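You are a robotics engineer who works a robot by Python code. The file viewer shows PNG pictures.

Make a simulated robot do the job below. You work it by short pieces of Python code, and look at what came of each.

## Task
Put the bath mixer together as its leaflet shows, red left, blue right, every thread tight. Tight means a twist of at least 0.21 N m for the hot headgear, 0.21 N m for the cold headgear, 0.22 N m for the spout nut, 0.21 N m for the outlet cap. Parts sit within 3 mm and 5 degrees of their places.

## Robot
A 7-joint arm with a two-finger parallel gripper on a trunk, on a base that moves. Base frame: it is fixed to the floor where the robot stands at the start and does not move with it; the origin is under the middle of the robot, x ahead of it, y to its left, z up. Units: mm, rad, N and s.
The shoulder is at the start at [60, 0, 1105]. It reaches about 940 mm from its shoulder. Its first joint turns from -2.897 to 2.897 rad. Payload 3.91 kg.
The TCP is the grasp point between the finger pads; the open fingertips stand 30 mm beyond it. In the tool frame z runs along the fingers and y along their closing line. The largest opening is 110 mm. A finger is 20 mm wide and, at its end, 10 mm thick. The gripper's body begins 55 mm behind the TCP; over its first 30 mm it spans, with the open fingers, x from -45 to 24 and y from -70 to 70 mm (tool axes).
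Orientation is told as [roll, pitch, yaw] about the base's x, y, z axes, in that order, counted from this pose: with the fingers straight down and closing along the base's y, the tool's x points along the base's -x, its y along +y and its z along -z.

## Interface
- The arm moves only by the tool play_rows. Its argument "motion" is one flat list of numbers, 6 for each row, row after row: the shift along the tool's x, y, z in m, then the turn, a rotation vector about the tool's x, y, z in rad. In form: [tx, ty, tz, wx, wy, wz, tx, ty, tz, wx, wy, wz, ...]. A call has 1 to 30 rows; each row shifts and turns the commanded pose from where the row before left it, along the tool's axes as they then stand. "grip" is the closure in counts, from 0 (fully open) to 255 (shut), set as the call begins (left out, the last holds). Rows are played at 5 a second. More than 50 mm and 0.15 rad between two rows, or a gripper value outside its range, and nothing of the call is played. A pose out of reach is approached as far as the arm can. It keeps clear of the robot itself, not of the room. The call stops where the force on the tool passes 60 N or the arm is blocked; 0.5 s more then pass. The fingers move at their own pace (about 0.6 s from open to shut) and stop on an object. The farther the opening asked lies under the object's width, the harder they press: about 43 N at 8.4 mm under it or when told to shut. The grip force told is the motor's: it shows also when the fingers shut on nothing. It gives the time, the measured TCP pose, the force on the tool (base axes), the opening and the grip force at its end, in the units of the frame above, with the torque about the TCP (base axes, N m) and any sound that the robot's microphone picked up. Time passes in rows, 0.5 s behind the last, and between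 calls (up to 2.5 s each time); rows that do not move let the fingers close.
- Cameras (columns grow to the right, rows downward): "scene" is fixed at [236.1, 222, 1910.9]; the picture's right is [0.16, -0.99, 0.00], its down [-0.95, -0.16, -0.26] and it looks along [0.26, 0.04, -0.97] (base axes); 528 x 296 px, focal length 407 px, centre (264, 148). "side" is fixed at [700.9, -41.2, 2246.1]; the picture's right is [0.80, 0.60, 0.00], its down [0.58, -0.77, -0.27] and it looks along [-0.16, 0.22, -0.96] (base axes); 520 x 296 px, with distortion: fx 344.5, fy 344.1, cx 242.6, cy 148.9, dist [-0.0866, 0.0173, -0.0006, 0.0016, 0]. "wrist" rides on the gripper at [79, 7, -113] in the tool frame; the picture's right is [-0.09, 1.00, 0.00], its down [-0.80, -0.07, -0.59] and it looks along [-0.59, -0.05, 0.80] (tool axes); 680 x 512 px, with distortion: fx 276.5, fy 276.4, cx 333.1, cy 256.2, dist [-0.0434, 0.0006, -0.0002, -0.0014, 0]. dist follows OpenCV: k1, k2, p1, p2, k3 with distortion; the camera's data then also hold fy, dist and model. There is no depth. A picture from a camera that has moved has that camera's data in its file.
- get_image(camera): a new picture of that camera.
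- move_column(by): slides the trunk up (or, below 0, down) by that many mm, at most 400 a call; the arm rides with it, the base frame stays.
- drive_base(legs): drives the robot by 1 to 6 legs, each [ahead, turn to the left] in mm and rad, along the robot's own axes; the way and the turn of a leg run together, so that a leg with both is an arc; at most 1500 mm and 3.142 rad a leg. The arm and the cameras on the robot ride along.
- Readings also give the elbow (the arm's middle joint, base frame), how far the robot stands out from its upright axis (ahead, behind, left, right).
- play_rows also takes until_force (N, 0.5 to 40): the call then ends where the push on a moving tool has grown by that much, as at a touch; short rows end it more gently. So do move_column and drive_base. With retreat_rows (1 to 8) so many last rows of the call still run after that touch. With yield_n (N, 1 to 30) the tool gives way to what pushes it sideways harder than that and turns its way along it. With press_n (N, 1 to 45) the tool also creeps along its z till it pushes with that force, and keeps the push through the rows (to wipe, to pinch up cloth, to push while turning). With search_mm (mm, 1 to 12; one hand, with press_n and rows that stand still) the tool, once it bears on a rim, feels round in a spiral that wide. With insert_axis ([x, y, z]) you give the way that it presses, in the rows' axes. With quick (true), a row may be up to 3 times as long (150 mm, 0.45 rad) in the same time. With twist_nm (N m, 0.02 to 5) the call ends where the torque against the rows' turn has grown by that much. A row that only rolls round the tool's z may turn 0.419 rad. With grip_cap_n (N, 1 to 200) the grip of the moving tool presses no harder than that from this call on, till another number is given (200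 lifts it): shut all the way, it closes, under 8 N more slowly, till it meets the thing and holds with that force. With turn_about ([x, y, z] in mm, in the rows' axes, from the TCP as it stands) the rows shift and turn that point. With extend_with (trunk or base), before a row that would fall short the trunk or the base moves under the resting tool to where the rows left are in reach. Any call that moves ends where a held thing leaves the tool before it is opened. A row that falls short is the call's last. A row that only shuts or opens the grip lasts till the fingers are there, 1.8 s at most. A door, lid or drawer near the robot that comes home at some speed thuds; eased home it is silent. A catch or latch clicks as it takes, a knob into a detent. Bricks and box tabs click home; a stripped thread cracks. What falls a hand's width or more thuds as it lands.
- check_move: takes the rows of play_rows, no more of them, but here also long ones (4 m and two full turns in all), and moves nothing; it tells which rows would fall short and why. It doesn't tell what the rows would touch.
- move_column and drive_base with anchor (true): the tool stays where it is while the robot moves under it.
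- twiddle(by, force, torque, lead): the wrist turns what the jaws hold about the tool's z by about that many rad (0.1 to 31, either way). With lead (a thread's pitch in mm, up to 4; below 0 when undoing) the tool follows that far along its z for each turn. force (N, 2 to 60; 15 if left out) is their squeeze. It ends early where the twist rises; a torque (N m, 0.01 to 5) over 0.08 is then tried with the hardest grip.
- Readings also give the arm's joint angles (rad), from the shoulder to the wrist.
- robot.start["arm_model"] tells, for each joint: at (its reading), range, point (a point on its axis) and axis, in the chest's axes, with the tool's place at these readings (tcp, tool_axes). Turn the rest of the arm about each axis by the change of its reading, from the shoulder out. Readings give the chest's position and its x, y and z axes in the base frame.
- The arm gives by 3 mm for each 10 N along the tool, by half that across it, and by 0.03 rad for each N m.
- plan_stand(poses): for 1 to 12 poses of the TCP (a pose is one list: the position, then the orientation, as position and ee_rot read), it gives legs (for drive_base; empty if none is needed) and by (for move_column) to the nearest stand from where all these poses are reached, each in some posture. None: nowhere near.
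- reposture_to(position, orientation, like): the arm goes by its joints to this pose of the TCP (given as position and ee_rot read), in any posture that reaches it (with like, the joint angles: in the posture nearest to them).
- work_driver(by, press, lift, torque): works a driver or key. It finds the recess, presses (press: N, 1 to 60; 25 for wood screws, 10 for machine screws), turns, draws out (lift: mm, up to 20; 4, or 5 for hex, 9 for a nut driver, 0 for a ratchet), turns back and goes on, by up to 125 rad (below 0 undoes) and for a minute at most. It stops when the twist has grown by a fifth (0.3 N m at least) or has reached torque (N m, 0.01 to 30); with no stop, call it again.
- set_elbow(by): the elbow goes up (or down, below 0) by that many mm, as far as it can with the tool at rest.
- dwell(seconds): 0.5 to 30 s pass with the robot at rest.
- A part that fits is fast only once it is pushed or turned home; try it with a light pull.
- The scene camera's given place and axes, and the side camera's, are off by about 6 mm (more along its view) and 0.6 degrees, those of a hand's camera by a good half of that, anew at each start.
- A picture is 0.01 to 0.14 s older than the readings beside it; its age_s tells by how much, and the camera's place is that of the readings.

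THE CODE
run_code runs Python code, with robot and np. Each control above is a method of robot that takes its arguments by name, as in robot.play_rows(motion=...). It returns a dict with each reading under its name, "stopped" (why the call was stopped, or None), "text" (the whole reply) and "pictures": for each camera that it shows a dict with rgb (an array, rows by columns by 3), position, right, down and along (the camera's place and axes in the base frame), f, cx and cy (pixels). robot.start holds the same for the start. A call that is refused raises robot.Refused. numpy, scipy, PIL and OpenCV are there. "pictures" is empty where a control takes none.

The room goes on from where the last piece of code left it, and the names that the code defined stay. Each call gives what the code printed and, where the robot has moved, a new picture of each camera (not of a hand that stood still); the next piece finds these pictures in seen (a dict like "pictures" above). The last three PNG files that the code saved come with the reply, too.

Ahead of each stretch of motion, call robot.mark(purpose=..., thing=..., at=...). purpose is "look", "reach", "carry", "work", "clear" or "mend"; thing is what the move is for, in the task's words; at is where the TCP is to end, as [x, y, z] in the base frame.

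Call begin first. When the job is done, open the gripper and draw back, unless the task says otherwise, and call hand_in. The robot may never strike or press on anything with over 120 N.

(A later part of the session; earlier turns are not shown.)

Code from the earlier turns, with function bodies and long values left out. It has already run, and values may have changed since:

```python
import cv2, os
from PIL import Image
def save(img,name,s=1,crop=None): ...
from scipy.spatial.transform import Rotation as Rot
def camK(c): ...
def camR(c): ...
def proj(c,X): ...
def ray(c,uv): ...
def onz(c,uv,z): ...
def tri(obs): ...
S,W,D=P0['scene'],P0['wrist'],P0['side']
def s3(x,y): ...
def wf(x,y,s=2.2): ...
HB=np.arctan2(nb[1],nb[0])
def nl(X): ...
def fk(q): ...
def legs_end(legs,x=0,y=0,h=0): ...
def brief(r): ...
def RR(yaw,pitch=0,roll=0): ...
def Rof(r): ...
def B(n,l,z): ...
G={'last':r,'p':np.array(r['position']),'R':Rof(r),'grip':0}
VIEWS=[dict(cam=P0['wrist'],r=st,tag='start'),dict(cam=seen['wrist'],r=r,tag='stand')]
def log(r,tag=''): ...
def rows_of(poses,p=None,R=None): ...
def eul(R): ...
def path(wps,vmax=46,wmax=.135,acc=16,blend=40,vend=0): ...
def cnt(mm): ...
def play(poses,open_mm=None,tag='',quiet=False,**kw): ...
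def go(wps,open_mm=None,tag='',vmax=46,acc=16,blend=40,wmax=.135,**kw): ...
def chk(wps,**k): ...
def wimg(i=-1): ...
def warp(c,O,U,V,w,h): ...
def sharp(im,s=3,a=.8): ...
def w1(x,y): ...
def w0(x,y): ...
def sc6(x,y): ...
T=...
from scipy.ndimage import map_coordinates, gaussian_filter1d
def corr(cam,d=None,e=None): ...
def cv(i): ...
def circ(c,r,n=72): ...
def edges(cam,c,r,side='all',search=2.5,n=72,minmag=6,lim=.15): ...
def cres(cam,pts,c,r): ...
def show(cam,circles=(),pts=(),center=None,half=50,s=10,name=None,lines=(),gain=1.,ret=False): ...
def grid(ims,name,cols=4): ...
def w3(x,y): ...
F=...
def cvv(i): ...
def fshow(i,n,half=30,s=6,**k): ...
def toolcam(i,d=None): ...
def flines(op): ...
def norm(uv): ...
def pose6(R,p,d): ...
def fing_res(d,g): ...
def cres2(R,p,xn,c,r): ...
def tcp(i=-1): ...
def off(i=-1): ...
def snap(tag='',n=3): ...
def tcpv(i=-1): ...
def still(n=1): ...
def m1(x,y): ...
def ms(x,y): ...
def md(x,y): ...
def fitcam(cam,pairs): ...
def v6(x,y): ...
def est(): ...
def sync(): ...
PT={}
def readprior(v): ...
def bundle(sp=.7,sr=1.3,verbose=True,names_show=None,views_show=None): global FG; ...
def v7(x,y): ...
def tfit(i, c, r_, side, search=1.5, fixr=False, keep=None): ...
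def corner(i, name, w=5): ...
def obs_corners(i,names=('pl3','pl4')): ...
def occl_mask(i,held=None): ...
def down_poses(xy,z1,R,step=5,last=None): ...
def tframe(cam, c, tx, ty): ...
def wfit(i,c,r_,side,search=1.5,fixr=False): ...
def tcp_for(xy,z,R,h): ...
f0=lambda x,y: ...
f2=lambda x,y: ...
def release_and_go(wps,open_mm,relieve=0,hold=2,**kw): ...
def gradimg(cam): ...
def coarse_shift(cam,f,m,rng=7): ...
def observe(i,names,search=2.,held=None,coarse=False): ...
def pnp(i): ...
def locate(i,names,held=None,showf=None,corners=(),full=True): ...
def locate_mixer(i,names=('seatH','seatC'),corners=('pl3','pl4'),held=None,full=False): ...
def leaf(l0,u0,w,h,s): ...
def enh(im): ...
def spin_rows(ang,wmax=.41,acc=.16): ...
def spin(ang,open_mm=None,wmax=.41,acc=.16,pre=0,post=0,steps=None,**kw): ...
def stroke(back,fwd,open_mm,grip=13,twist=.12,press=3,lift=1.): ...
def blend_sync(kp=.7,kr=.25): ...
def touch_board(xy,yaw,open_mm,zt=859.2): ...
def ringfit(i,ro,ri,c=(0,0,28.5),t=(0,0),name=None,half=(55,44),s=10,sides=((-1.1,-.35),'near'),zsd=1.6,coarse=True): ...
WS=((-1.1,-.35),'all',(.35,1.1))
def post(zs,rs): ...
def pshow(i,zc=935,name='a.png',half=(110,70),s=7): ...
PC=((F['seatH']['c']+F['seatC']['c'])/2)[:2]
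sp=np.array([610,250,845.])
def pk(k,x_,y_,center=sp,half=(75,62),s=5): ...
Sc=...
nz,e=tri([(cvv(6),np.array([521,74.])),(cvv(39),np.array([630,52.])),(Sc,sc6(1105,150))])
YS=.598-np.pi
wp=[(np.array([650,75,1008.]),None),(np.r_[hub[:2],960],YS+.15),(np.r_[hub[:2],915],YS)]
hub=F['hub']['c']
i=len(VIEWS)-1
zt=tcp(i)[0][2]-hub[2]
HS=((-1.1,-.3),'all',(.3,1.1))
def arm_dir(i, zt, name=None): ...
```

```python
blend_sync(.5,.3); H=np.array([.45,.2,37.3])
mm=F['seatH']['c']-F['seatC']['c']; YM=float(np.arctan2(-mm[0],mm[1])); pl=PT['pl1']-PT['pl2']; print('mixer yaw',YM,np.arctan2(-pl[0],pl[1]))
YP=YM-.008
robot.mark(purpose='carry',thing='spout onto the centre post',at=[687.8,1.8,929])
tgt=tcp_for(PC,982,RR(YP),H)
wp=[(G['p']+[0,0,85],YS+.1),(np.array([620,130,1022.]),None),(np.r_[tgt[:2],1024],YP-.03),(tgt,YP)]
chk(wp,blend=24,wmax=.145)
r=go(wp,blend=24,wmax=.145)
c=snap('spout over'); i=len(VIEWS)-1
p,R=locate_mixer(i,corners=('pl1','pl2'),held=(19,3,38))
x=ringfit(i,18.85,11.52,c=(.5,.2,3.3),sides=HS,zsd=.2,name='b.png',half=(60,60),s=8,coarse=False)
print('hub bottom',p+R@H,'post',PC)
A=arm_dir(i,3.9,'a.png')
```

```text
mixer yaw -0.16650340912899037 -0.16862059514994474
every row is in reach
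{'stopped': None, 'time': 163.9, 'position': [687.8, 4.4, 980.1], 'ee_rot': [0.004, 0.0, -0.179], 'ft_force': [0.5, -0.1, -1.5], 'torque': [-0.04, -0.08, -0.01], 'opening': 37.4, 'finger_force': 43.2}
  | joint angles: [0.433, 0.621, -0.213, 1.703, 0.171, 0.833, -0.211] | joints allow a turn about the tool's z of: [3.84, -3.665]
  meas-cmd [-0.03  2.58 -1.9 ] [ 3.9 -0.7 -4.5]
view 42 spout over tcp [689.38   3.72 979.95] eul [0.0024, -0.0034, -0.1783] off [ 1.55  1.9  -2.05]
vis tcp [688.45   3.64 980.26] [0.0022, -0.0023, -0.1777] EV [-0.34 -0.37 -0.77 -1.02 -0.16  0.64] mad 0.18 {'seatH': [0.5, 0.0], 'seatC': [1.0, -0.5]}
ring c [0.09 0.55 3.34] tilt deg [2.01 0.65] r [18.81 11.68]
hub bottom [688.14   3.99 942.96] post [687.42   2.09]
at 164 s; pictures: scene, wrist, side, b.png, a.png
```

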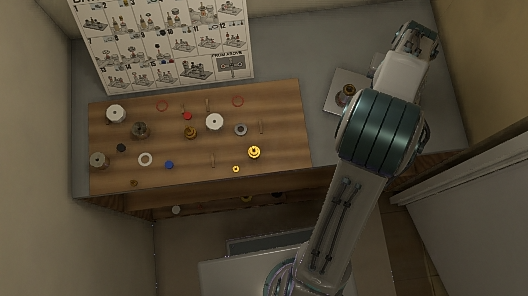

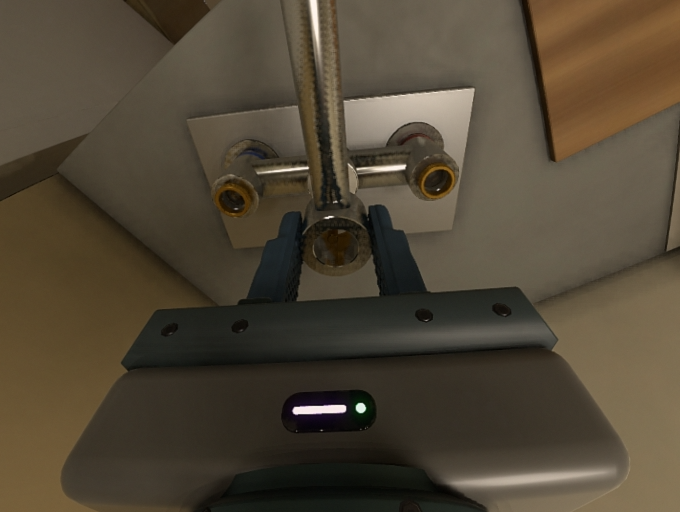

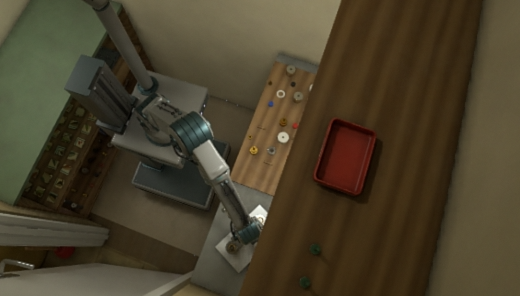

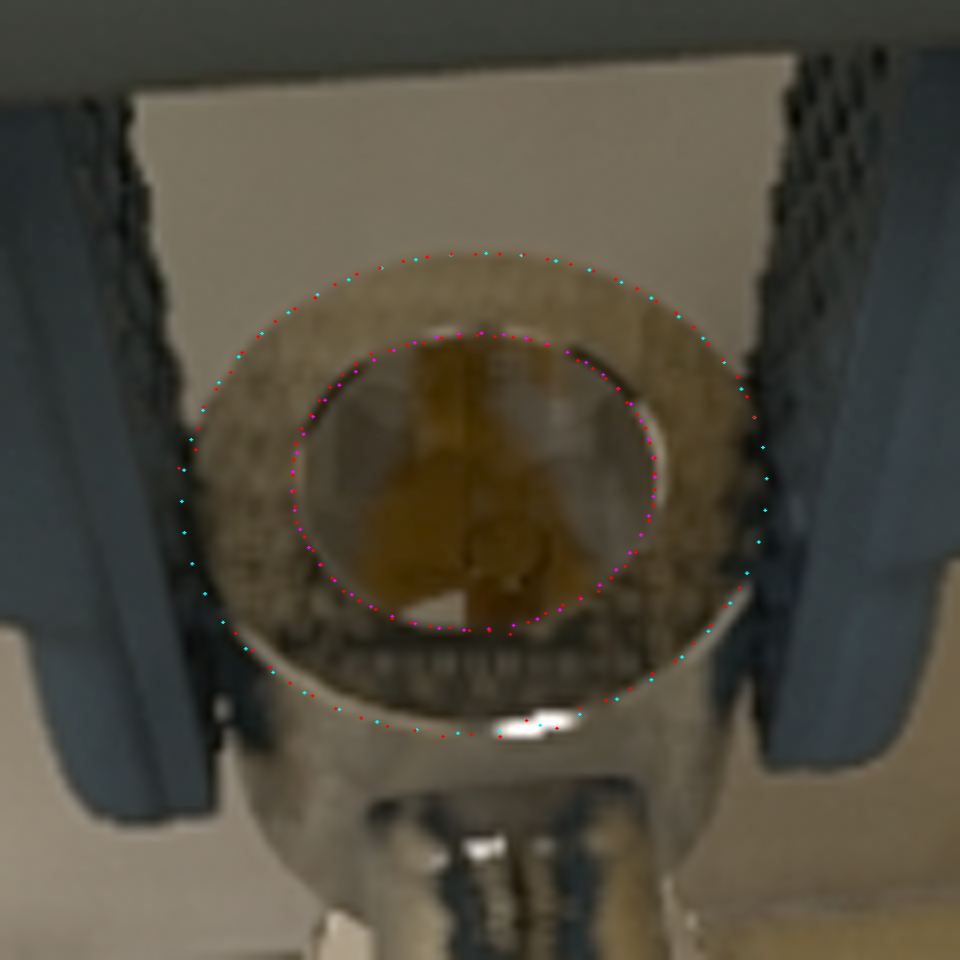

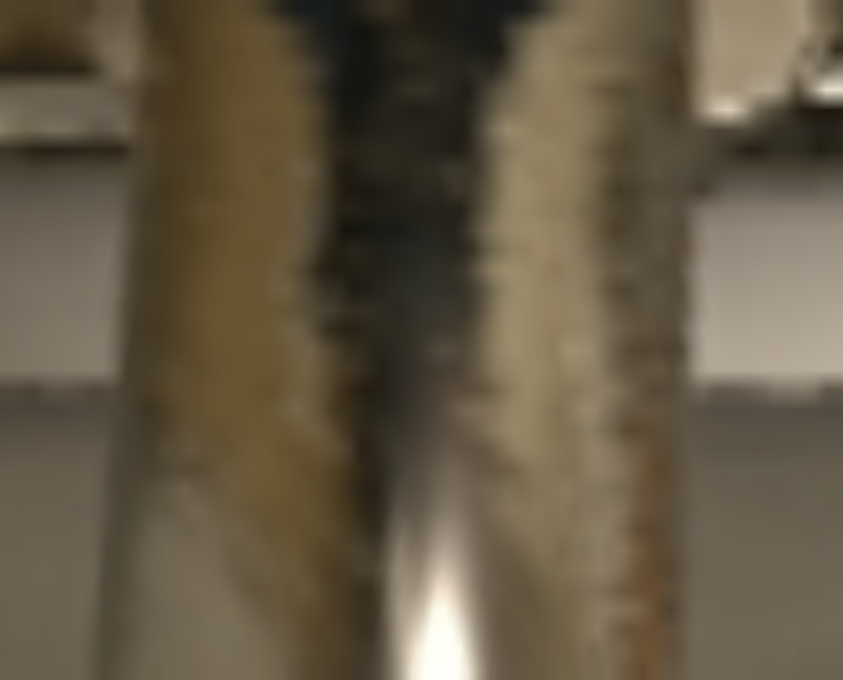

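```python
blend_sync(.8,.6); Rv=RR(YP); t0=tcp_for(PC,0,Rv,H)
r=play([(np.r_[t0[:2],z],Rv) for z in (979,975,971,968,965,961,956,951,946,941,936,932,929.5,927.5,926)],until_force=5)
c=snap('spout down'); i=len(VIEWS)-1
p,R=locate_mixer(i,corners=('pl1','pl2'),held=(19,3,38))
x=ringfit(i,18.85,11.52,c=(.5,.2,3.3),sides=HS,zsd=.2,name='b.png',half=(60,60),s=8,coarse=False)
print('hub bottom',p+R@H,'post',PC)
```

```text
{'stopped': "stopped in row 15: the force on the tool changed by as much as was asked; the commanded pose now lies on the row's line, as far along as the tool got", 'time': 167.7, 'position': [688.3, 2.1, 930.6], 'ee_rot': [0.0, 0.004, -0.17], 'ft_force': [-0.9, -0.2, 0.7], 'torque': [-0.02, -0.09, 0.03], 'opening': 37.4, 'finger_force': 43.0}
  | joint angles: [0.45, 0.707, -0.194, 1.719, 0.187, 0.737, -0.234] | joints allow a turn about the tool's z of: [3.84, -3.665] | stopped in row 15: the force on the tool changed by as much as was asked; the commanded pose now lies on the row's line, as far along as the tool got
  meas-cmd [0.47 0.28 4.6 ] [0.7 3.9 4.5]
view 43 spout down tcp [688.93   2.28 930.05] eul [0.0, 0.0019, -0.1689] off [1.11 0.46 4.05]
vis tcp [688.24   1.57 930.06] [-0.0004, 0.0023, -0.1688] EV [-0.83 -0.35 -0.3  -0.28  0.29  0.35] mad 0.18 {'seatH': [1.0, 0.5], 'seatC': [1.5, 0.0]}
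ring c [-0.22  0.22  3.34] tilt deg [0.35 1.13] r [18.6  11.17]
hub bottom [687.74   1.84 892.76] post [687.42   2.09]
at 168 s; pictures: scene, wrist, side, b.png
```

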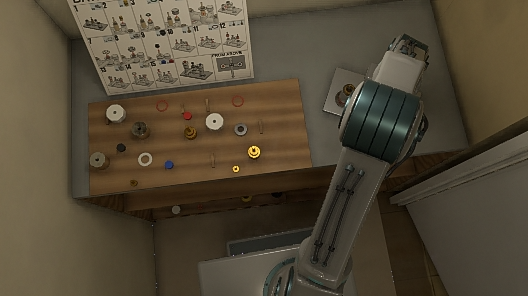

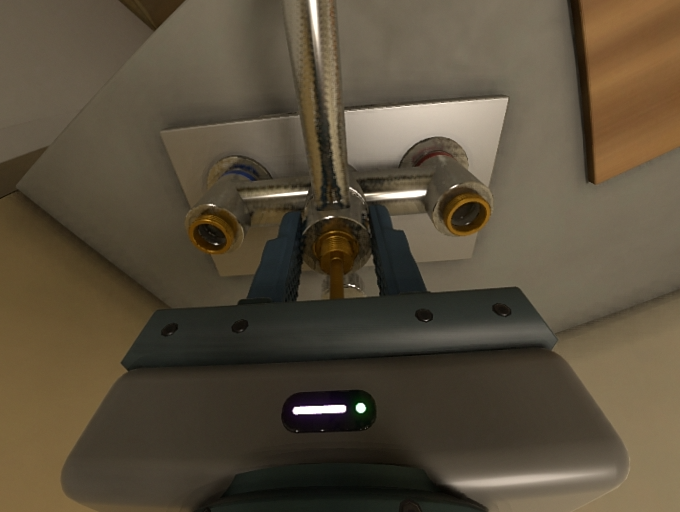

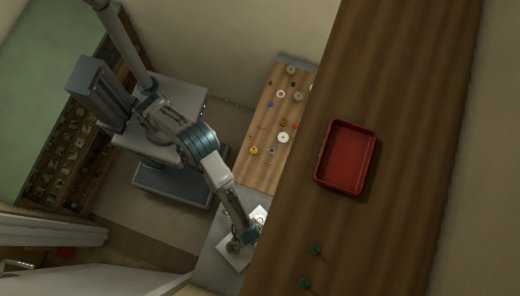

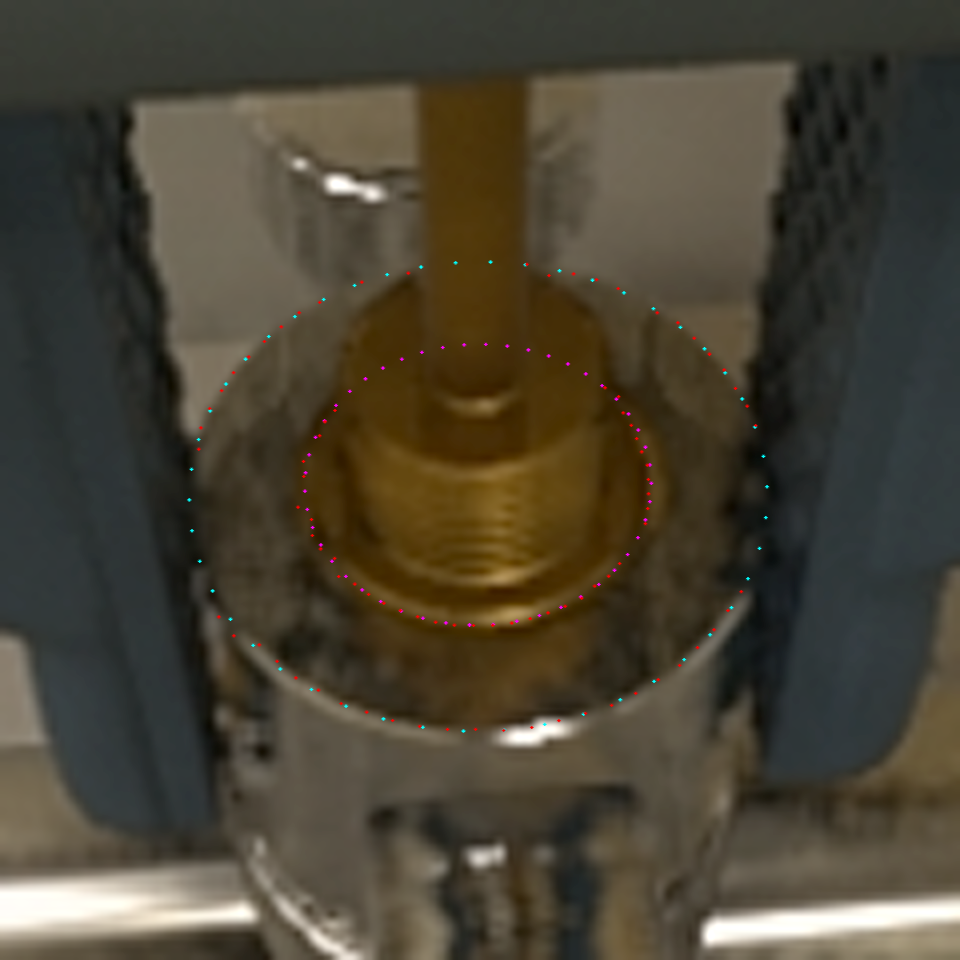

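```python
G['p']=np.r_[G['p'][:2]+.5*(p[:2]-G['p'][:2]),929.6]
robot.mark(purpose='clear',thing='spout',at=[688,2,1010])
r=release_and_go([(np.r_[G['p'][:2],1010],YP)],48,hold=2)
c=snap('spout done'); i=len(VIEWS)-1
p,R=locate_mixer(i,corners=('pl1','pl2'))
fw=np.array([-np.cos(YM),-np.sin(YM),0]); sd_=np.array([-np.sin(YM),np.cos(YM),0])
def arm_lines(): return [[np.r_[PC,914]+fw*22+sd_*s_,np.r_[PC,922]+fw*100+sd_*s_] for s_ in (-9,9)]
show(cvv(i),[(np.r_[PC,926.7],18.85)],center=np.r_[PC,920]+fw*40,half=(80,100),s=5,lines=arm_lines(),gain=1.2,name='a.png')
blend_sync(.6,.3); w=F['wA']['c']
robot.mark(purpose='reach',thing='second white washer',at=[w[0],w[1],859])
wp=[(np.array([640,110,1010.]),None),(np.array([470,530,965.]),None),(np.r_[w[:2],925],HB),(np.r_[w[:2],885],HB)]
r=go(wp,blend=50)
c=snap('wA hover'); i=len(VIEWS)-1
p,R=locate(i,['wA','blue','black'])
```

```text
{'stopped': None, 'time': 169.6, 'position': [687.4, 3.1, 1008.0], 'ee_rot': [0.0, 0.002, -0.17], 'ft_force': [0.0, 0.5, 0.3], 'torque': [0.02, 0.03, 0.01], 'opening': 47.7, 'finger_force': 0.0}
  | joint angles: [0.429, 0.579, -0.218, 1.682, 0.154, 0.899, -0.206] | joints allow a turn about the tool's z of: [3.84, -3.665]
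  meas-cmd [-0.63  1.41 -2.  ] [0.3 2.  4.5]
view 44 spout done tcp [ 687.72    2.45 1007.64] eul [0.0002, 0.002, -0.1694] off [-0.31  0.76 -2.36]
vis tcp [ 688.06    3.34 1008.23] [0.0002, 0.0017, -0.1686] EV [ 0.86  0.39 -0.42  0.27 -0.57  0.65] mad 0.17 {'seatH': [-1.0, -0.5], 'seatC': [-0.5, -1.0]}
{'stopped': None, 'time': 173.6, 'position': [440.1, 587.7, 887.2], 'ee_rot': [0.003, 0.004, 0.291], 'ft_force': [0.1, 0.2, -0.1], 'torque': [0.0, 0.01, -0.01], 'opening': 47.7, 'finger_force': 0.0}
  | joint angles: [-0.686, 0.761, 0.019, 1.759, -0.014, 0.621, 0.752] | joints allow a turn about the tool's z of: [3.142, -4.538]
  meas-cmd [-2.11 -2.01  2.2 ] [ 1.7  4.7 -6.4]
view 45 wA hover tcp [439.8  587.34 886.83] eul [0.0033, 0.0031, 0.2928] off [-2.41 -2.38  1.83]
vis tcp [439.71 587.62 886.43] [0.0031, 0.0038, 0.2925] EV [ 0.35 -0.17  0.3  -0.63  0.38 -0.17] mad 0.11 {'wA': [-0.5, 0.5], 'blue': [-0.5, 0.5], 'black': [0.0, 1.5]}
  wA [442.26 589.7  830.24] [18.8  11.71] +- [0.25 0.21 0.31] in tool [-3.25  1.08 56.18]
at 174 s; pictures: scene, wrist, side, a.png
```

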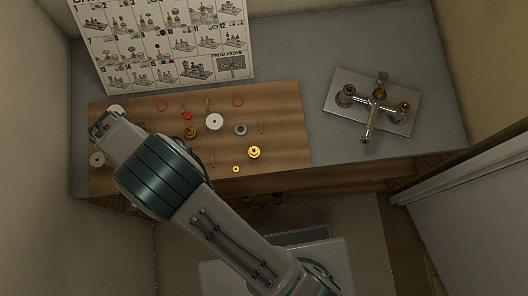

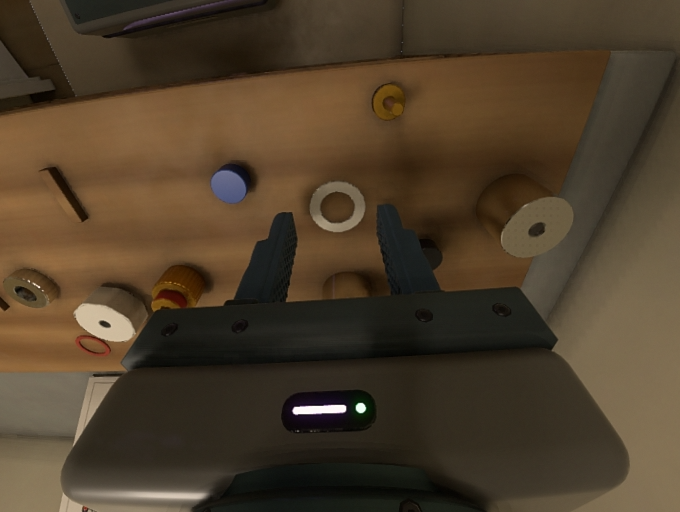

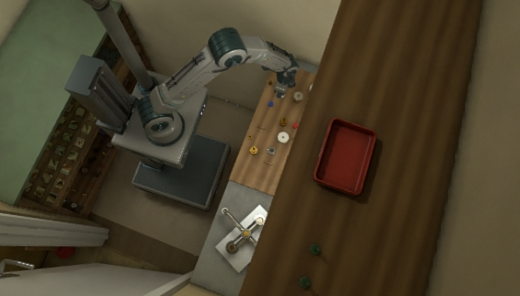

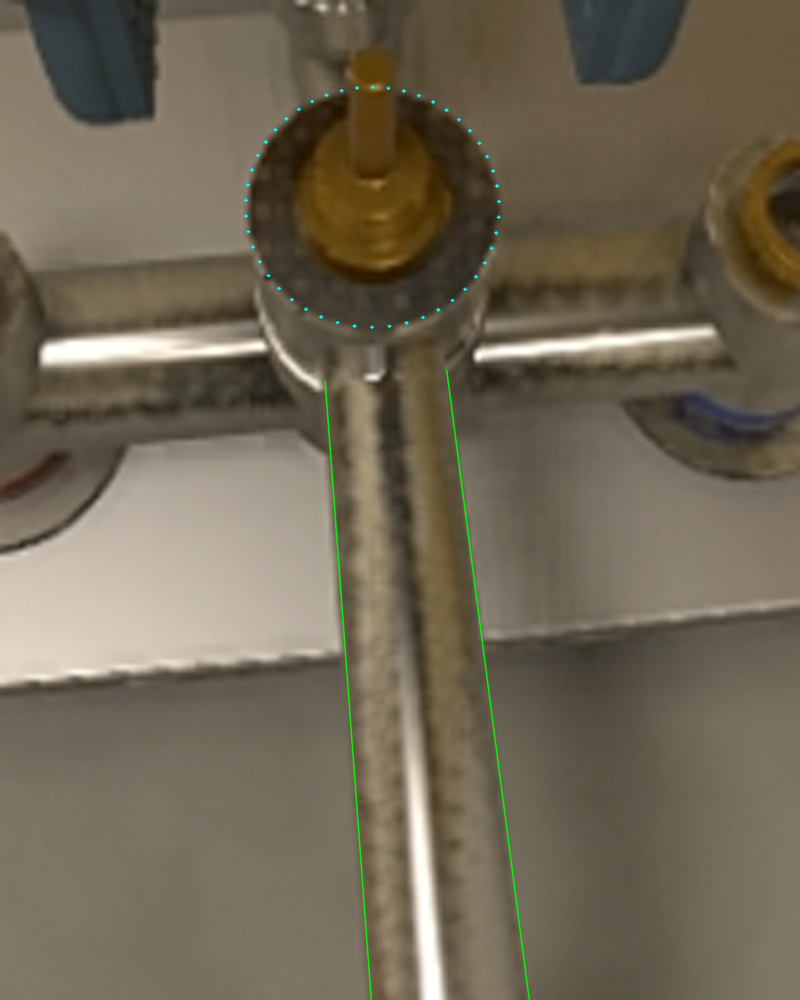

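```python
blend_sync(.8,.5); w=F['wA']['c']
r=touch_board(w[:2],HB,42)
c=snap('wA touch'); i=len(VIEWS)-1
p,R=locate(i,['wA','blue','black'],full=False)
e=(F['wA']['c']-p)[:2]; G['p'][2]=p[2]
r=play([(G['p']+[.4*e[0],.4*e[1],-.4],G['R'])],open_mm=0,grip_cap_n=5)
c=snap('wA shut'); i=len(VIEWS)-1
x=ringfit(i,18.78,11.72,c=(0,0,29.),sides=WS,name='a.png',zsd=.5)
```

```text
{'stopped': "stopped in row 9: the force on the tool changed by as much as was asked; the commanded pose now lies on the row's line, as far along as the tool got", 'time': 175.9, 'position': [444.0, 589.0, 859.5], 'ee_rot': [0.004, 0.004, 0.301], 'ft_force': [-0.7, 1.3, 0.9], 'torque': [0.02, -0.03, 0.03], 'opening': 41.5, 'finger_force': 0.1}
  | joint angles: [-0.681, 0.82, 0.019, 1.742, -0.017, 0.581, 0.742] | joints allow a turn about the tool's z of: [3.142, -4.538] | stopped in row 9: the force on the tool changed by as much as was asked; the commanded pose now lies on the row's line, as far along as the tool got
  meas-cmd [ 1.74 -0.7   5.3 ] [2.6 5.  3.6]
view 46 wA touch tcp [443.18 590.33 859.11] eul [0.0027, 0.0021, 0.3021] off [ 0.92  0.63 -0.39]
vis tcp [443.3  589.04 859.43] [0.0031, 0.0029, 0.3011] EV [-1.23  0.18 -0.35 -0.85  0.36 -1.01] mad 0.13 {'wA': [1.5, 0.5], 'blue': [2.0, 0.5], 'black': [1.0, 0.5]}
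  wA [442.26 589.7  830.24] [18.8  11.71] +- [0.25 0.21 0.31] in tool [ 0.72  0.85 29.2 ]
{'stopped': None, 'time': 177.1, 'position': [444.3, 589.0, 859.6], 'ee_rot': [0.0, 0.004, 0.304], 'ft_force': [0.4, 0.1, 0.3], 'torque': [0.01, -0.02, 0.0], 'opening': 36.6, 'finger_force': 7.6}
  | joint angles: [-0.682, 0.82, 0.017, 1.74, -0.019, 0.583, 0.744] | joints allow a turn about the tool's z of: [3.142, -4.538]
  meas-cmd [ 2.46 -0.96  0.57] [-1.2  3.8  6.6]
view 47 wA shut tcp [444.52 589.37 858.56] eul [-0.0002, 0.003, 0.2993] off [ 2.68 -0.6  -0.47]
ring c [-4.1   0.06 28.84] tilt deg [ 0.66 -0.28] r [18.82 11.64]
at 177 s; pictures: scene, wrist, side, a.png
```

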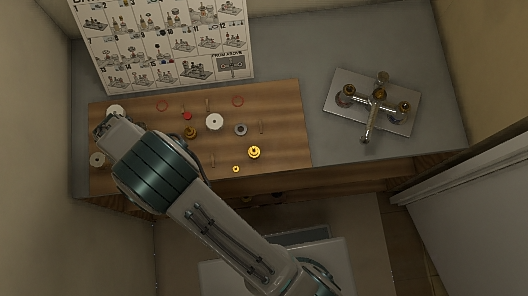

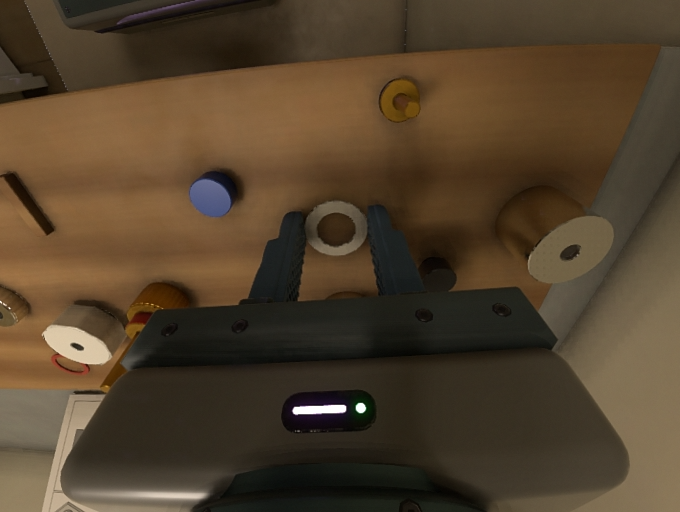

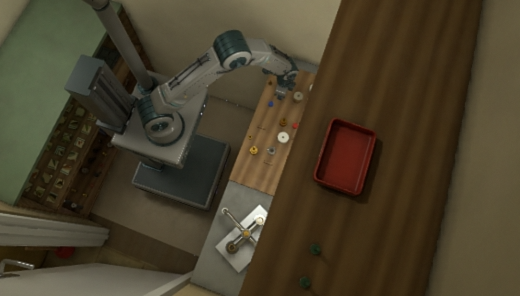

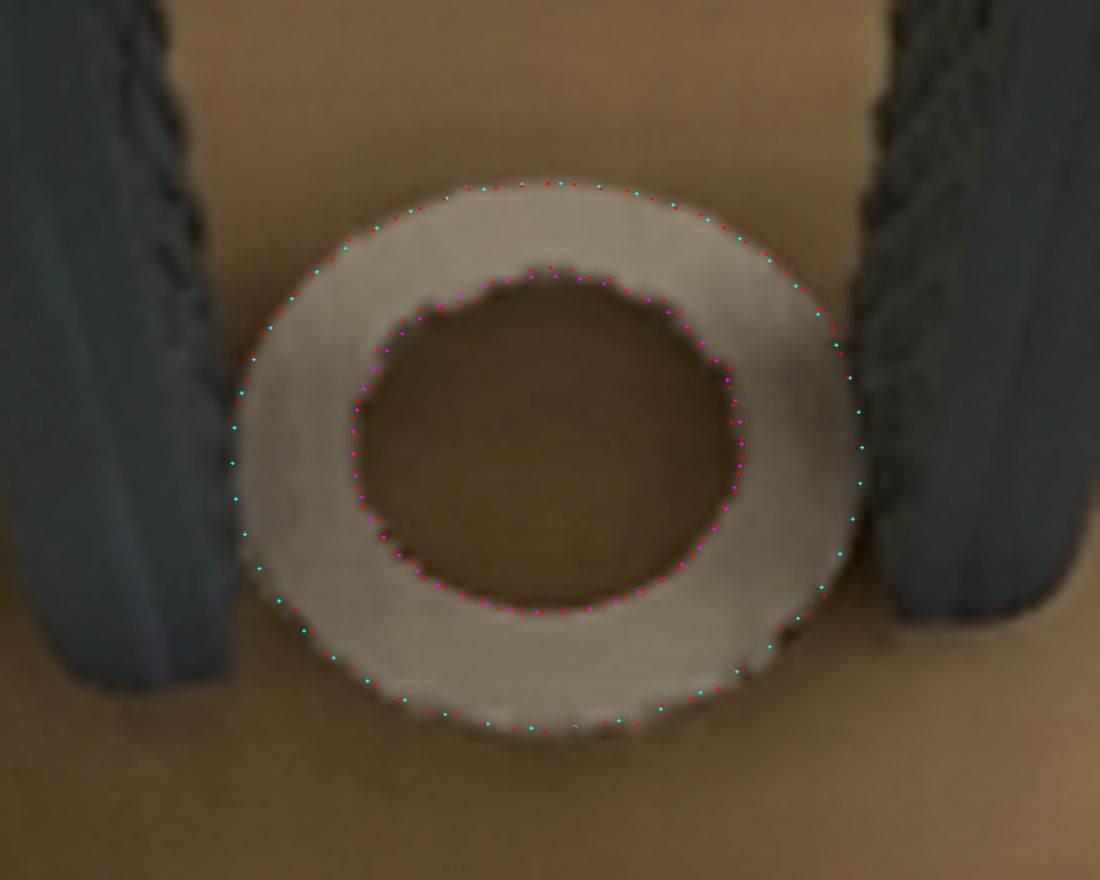

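```python
G['p'][:2]+=.5*(np.array([444.,589.1])-G['p'][:2]); G['R']=Rot.from_rotvec([0,.0015,.002]).as_matrix()@G['R']
H=np.array([-4.2,.05,29.])
robot.mark(purpose='carry',thing='second white washer onto the spout',at=[683.3,2.8,957])
tgt=tcp_for(PC,975,RR(YM),H)
r=go([(G['p']+[0,0,105],None),(np.array([630,130,1018.]),None),(np.r_[tgt[:2],1018],YM),(tgt,YM)],blend=24)
c=snap('wA over'); i=len(VIEWS)-1
p,R=locate_mixer(i,corners=('pl1','pl2'),held=(23,28,30))
cs=[(H,18.78),(H,11.7)]
grid([show(toolcam(k),cs,center=H,half=(42,38),s=9,gain=1.3) for k in (47,i)],'a.png',2)
print('ring world',p+R@H,'post',PC)
```

```text
{'stopped': None, 'time': 181.6, 'position': [684.1, 4.4, 976.3], 'ee_rot': [0.003, -0.001, -0.163], 'ft_force': [0.2, 0.0, -0.6], 'torque': [0.0, -0.01, 0.03], 'opening': 36.5, 'finger_force': 7.9}
  | joint angles: [0.429, 0.618, -0.218, 1.721, 0.176, 0.822, -0.232] | joints allow a turn about the tool's z of: [3.84, -3.665]
  meas-cmd [0.83 1.66 1.3 ] [ 2.8 -1.5  3.5]
view 48 wA over tcp [683.85   3.55 976.75] eul [0.0009, -0.0007, -0.1634] off [0.58 0.81 1.75]
vis tcp [684.24   4.04 976.77] [0.0012, -0.0012, -0.1627] EV [ 0.47  0.16  0.13  0.46 -0.74  0.32] mad 0.22 {'seatH': [-0.5, -0.5], 'seatC': [0.0, -1.0]}
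ring world [688.43   3.44 947.78] post [687.42   2.09]
at 182 s; pictures: scene, wrist, side, a.png
```

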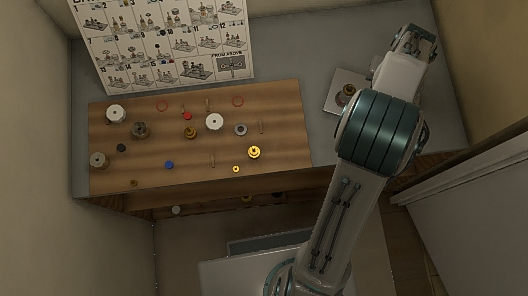

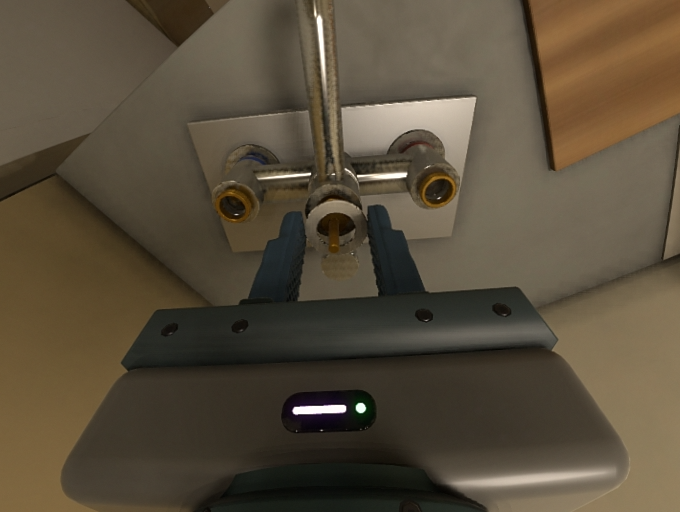

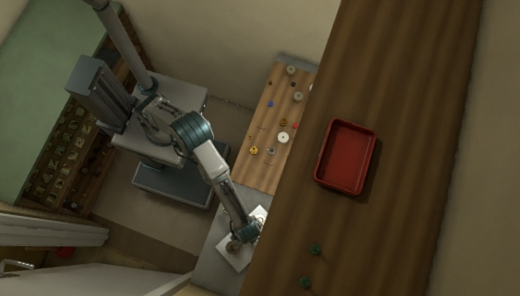

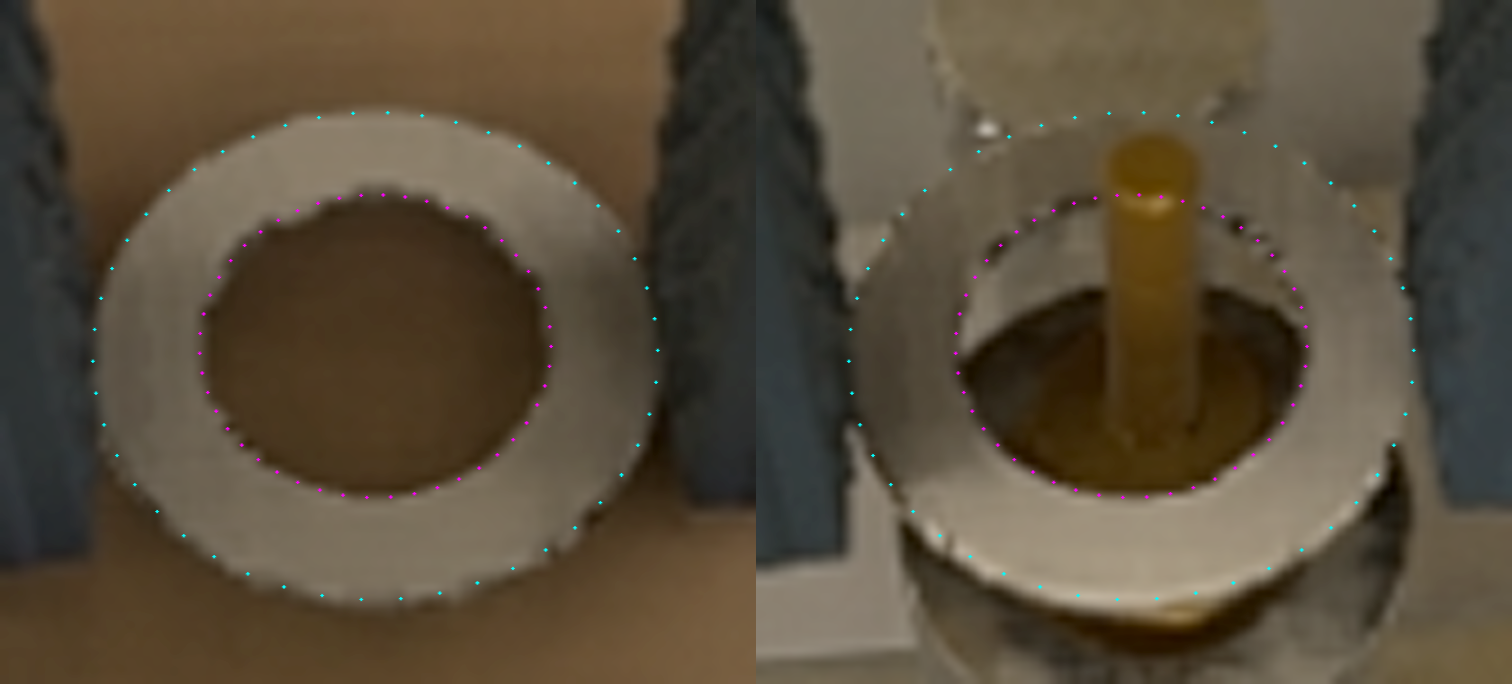

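```python
blend_sync(.75,.5); Rv=RR(YM)
r=go([(tcp_for(PC,961.5,Rv,H),YM)],acc=6)
c=snap('wA shoulder'); i=len(VIEWS)-1
p,R=locate_mixer(i,corners=('pl1','pl2'),held=(23,28,30))
print('ring world',p+R@H,'post',PC); pshow(i,half=(60,50),s=10);
```

```text
{'stopped': None, 'time': 182.6, 'position': [682.8, 3.2, 961.4], 'ee_rot': [0.003, -0.001, -0.164], 'ft_force': [-0.3, 0.1, 0.0], 'torque': [-0.02, -0.01, 0.01], 'opening': 36.5, 'finger_force': 7.3}
  | joint angles: [0.436, 0.641, -0.213, 1.731, 0.182, 0.789, -0.239] | joints allow a turn about the tool's z of: [3.84, -3.665]
  meas-cmd [-0.47  0.46 -0.1 ] [ 2.8 -1.5  2.5]
view 49 wA shoulder tcp [683.07   2.73 961.92] eul [0.0019, -0.0005, -0.1627] off [-0.2  -0.01  0.42]
vis tcp [683.37   2.19 961.83] [0.0013, -0.0012, -0.1629] EV [-0.36  0.17  0.33  0.8   0.56  0.16] mad 0.17 {'seatH': [1.0, -1.0], 'seatC': [1.0, -1.5]}
ring world [687.56   1.59 932.83] post [687.42   2.09]
at 183 s; pictures: scene, wrist, side, a.png
```

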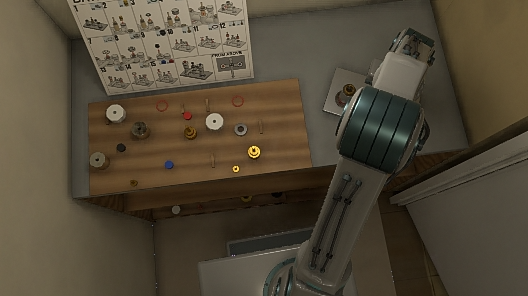

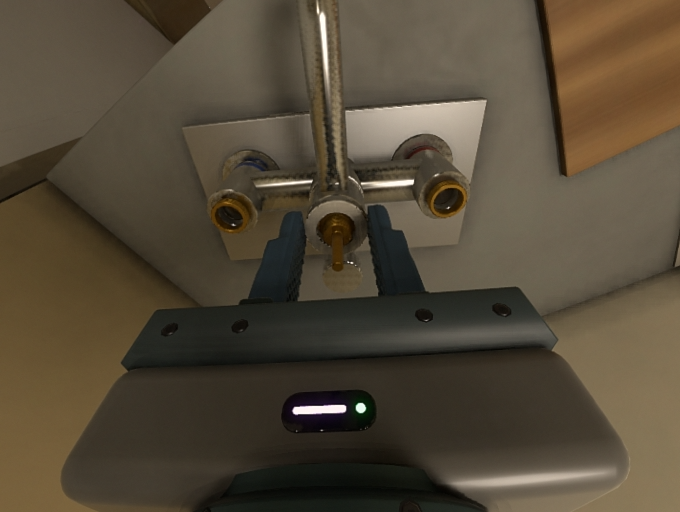

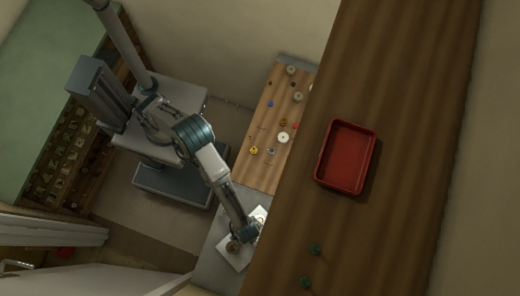

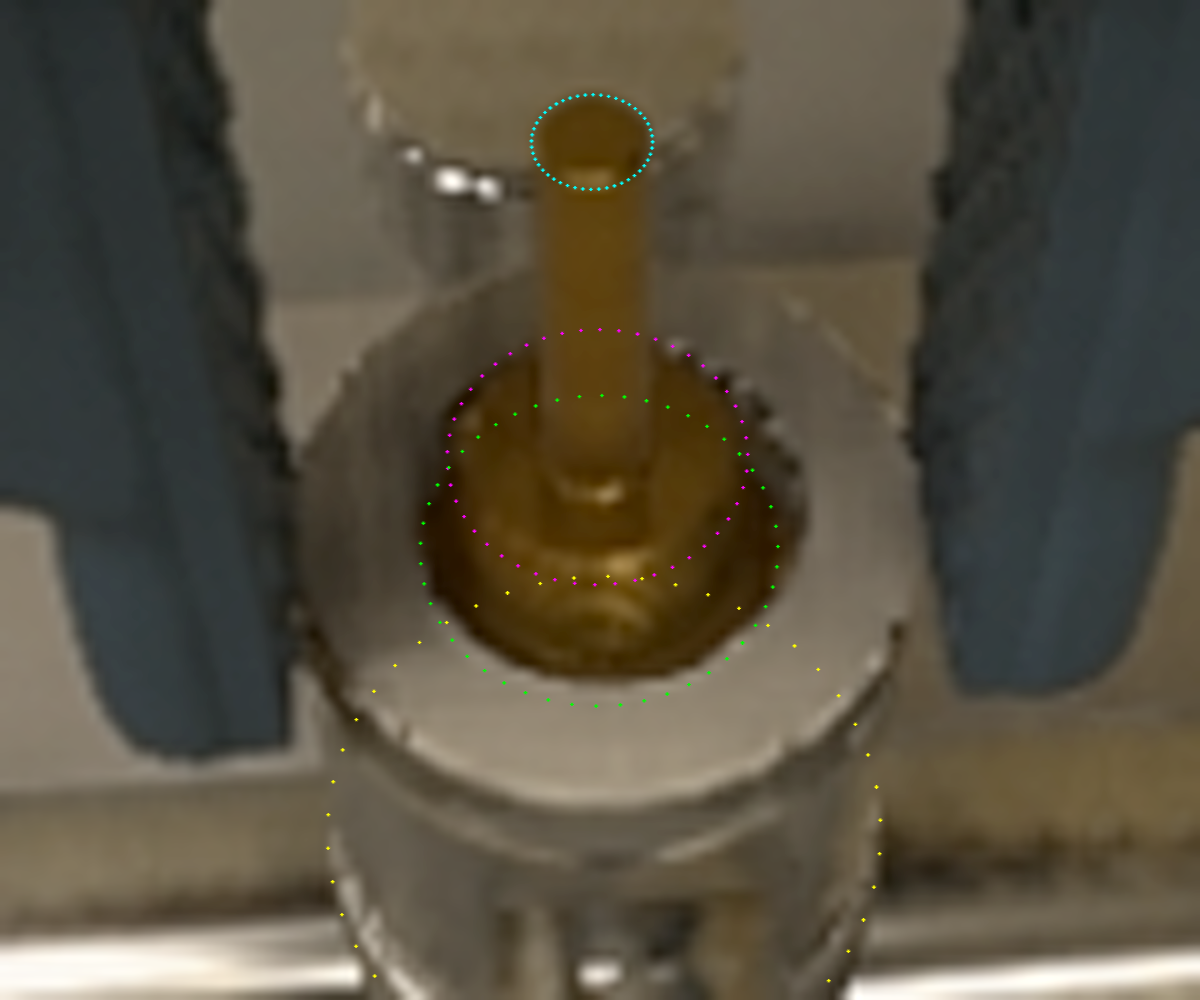

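```python
blend_sync(.7,.3); t0=tcp_for(PC,961,Rv,H)
r=play([(np.r_[t0[:2],z],Rv) for z in (960.5,959,957.5,956.3,955.3)],until_force=3)
c=snap('wA down'); i=len(VIEWS)-1
p,R=locate_mixer(i,corners=('pl1','pl2'),held=(23,28,30))
print('ring world',p+R@H,'post',PC)
show(toolcam(i),[(H,18.78),(H,11.7)],center=[-3,0,22],half=(60,52),s=10,gain=1.3,name='a.png');
```

```text
{'stopped': "stopped in row 5: the force on the tool changed by as much as was asked; the commanded pose now lies on the row's line, as far along as the tool got", 'time': 184.1, 'position': [683.1, 2.4, 957.9], 'ee_rot': [0.003, -0.003, -0.163], 'ft_force': [-0.8, 0.6, 1.2], 'torque': [0.02, -0.02, 0.02], 'opening': 36.5, 'finger_force': 7.9}
  | joint angles: [0.438, 0.648, -0.211, 1.733, 0.183, 0.78, -0.241] | joints allow a turn about the tool's z of: [3.84, -3.665] | stopped in row 5: the force on the tool changed by as much as was asked; the commanded pose now lies on the row's line, as far along as the tool got
  meas-cmd [-0.17 -0.34  2.6 ] [ 2.5 -3.5  3.5]
view 50 wA down tcp [683.33   1.51 958.43] eul [0.0003, -0.0016, -0.1641] off [ 0.07 -1.23  3.13]
vis tcp [683.1    2.31 958.39] [0.0011, -0.0024, -0.1626] EV [ 0.49 -0.47 -0.23  0.7  -1.63  0.71] mad 0.18 {'seatH': [-1.0, 0.0], 'seatC': [-0.5, -0.5]}
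ring world [687.32   1.7  929.4 ] post [687.42   2.09]
at 184 s; pictures: scene, wrist, side, a.png
```

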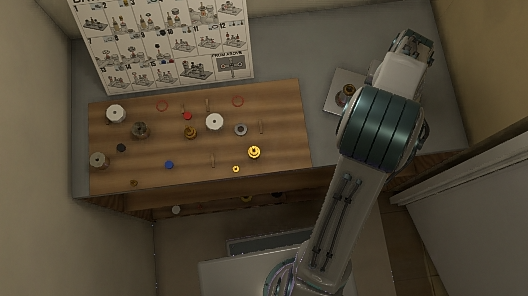

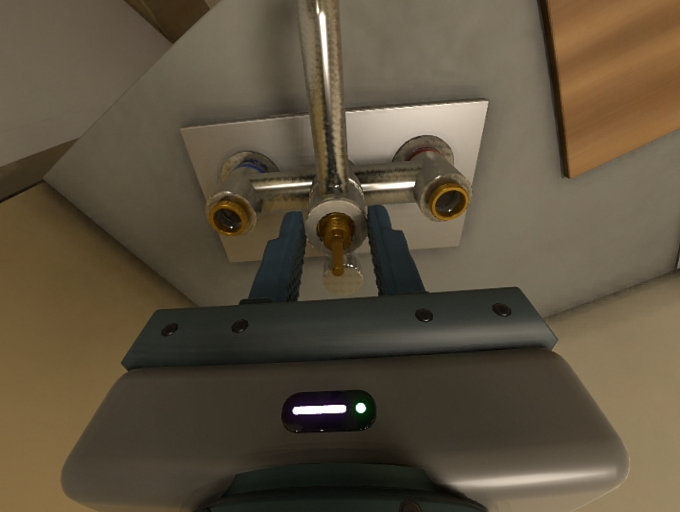

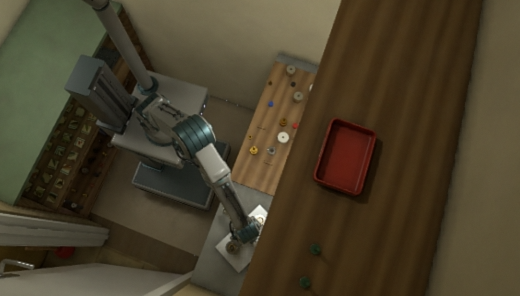

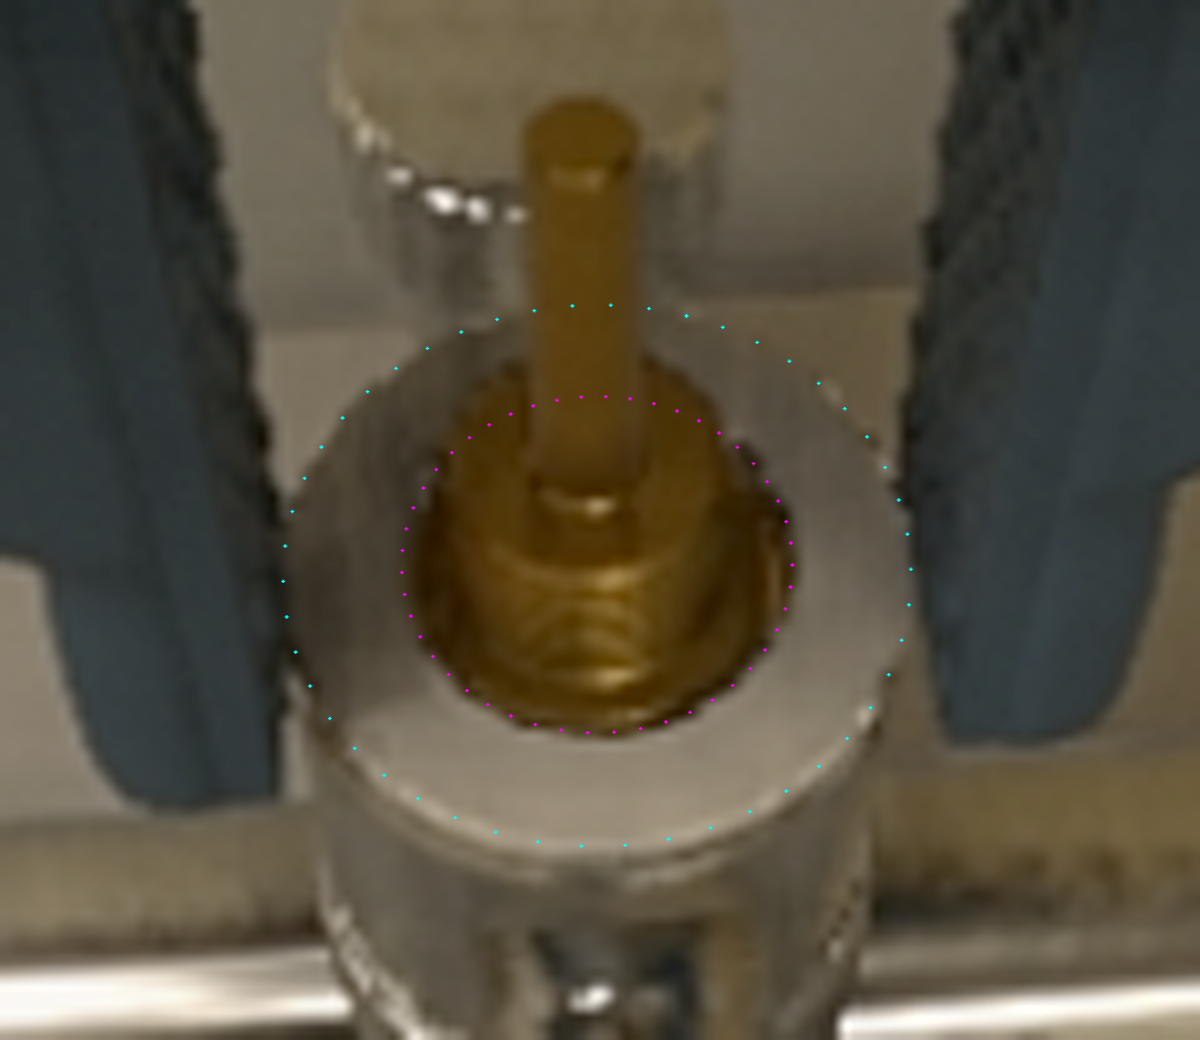

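```python
G['p'][2]=957.8
robot.mark(purpose='clear',thing='second white washer',at=[686,2,1010])
r=release_and_go([(np.array([685,2.5,1010]),YM)],50,hold=2)
c=snap('wA done'); i=len(VIEWS)-1
p,R=locate_mixer(i,corners=('pl1','pl2'))
x=wfit(i,np.r_[PC,929.5],18.78,'all',fixr=True); print(x[:2])
show(cvv(i),[x[:2]],[x[2]],center=np.r_[PC,929],half=(40,40),s=11,gain=1.2,name='a.png')
nX,e=tri([(cvv(1),w1(960,335)),(cvv(40),np.array([146,90.])),(cvv(41),np.array([86,100.])),(cvv(32),np.array([163,288.]))]); print(nX,e)
F['nut']=dict(c=nX,r=[18.,8.5],sides=['far','all'])
for it in range(2):
    for k in (1,32,40,41): observe(k,['nut'],1.5,coarse=it==0)
    if it==0: observe(41,['hub'],1.3)
    bundle(verbose=it==1,names_show=['nut','hub'],views_show=[32,40,41])
n_=F['nut']['c']
grid([show(cvv(k),[(n_,F['nut']['r'][0]),(n_,F['nut']['r'][1]),(np.r_[n_[:2],829.2],F['nut']['r'][0])],center=n_-[0,0,5],half=(56,56),s=4,gain=1.3) for k in (32,40,41)],'b.png',3)
```

```text
{'stopped': None, 'time': 185.7, 'position': [685.7, 3.3, 1012.1], 'ee_rot': [0.003, -0.003, -0.163], 'ft_force': [-0.3, -0.2, -0.1], 'torque': [0.01, 0.0, 0.05], 'opening': 50.5, 'finger_force': 0.0}
  | joint angles: [0.424, 0.571, -0.229, 1.688, 0.159, 0.899, -0.218] | joints allow a turn about the tool's z of: [3.84, -3.665]
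  meas-cmd [0.7 0.8 2.1] [ 2.5 -3.5  3.5]
view 51 wA done tcp [ 685.78    2.06 1011.  ] eul [-0.0002, -0.0012, -0.1641] off [ 0.78 -0.44  1.  ]
vis tcp [ 686.23    2.95 1011.57] [0.001, -0.0022, -0.1633] EV [ 0.76  0.4  -0.33  0.81 -1.52 -0.17] mad 0.15 {'seatH': [-0.5, -0.5], 'seatC': [-0.5, -1.0]}
(array([686.75,   2.02, 929.5 ]), np.float64(19.031802782341593))
[564.59 347.84 841.03] [array([ 0.4, -0.2]), array([-1. , -0.2]), array([ 2.2, -0. ]), array([-0.8,  0.7])]
cal [-0.92 -1.65 -1.75  0.48  4.08  0.02] +- [0.15 0.25 0.32 0.73 0.62 0.64] finger [ 9.23  0.96 30.12] rms 1.09
 view 32 [ 0.06  0.92 -0.42  0.67  0.13  0.04] mad px 0.167
 view 40 [ 0.54 -0.42 -0.63 -0.85 -0.32  1.1 ] mad px 0.231
 view 41 [ 0.4  -0.82  0.11  0.28  0.08 -1.62] mad px 0.251
  nut [564.32 347.51 842.17] [17.55  8.68] +- [0.25 0.21 0.43]
  hub [562.37 215.31 862.93] [18.9  11.56] +- [0.26 0.25 0.45]
at 186 s; pictures: scene, wrist, side, a.png, b.png
```

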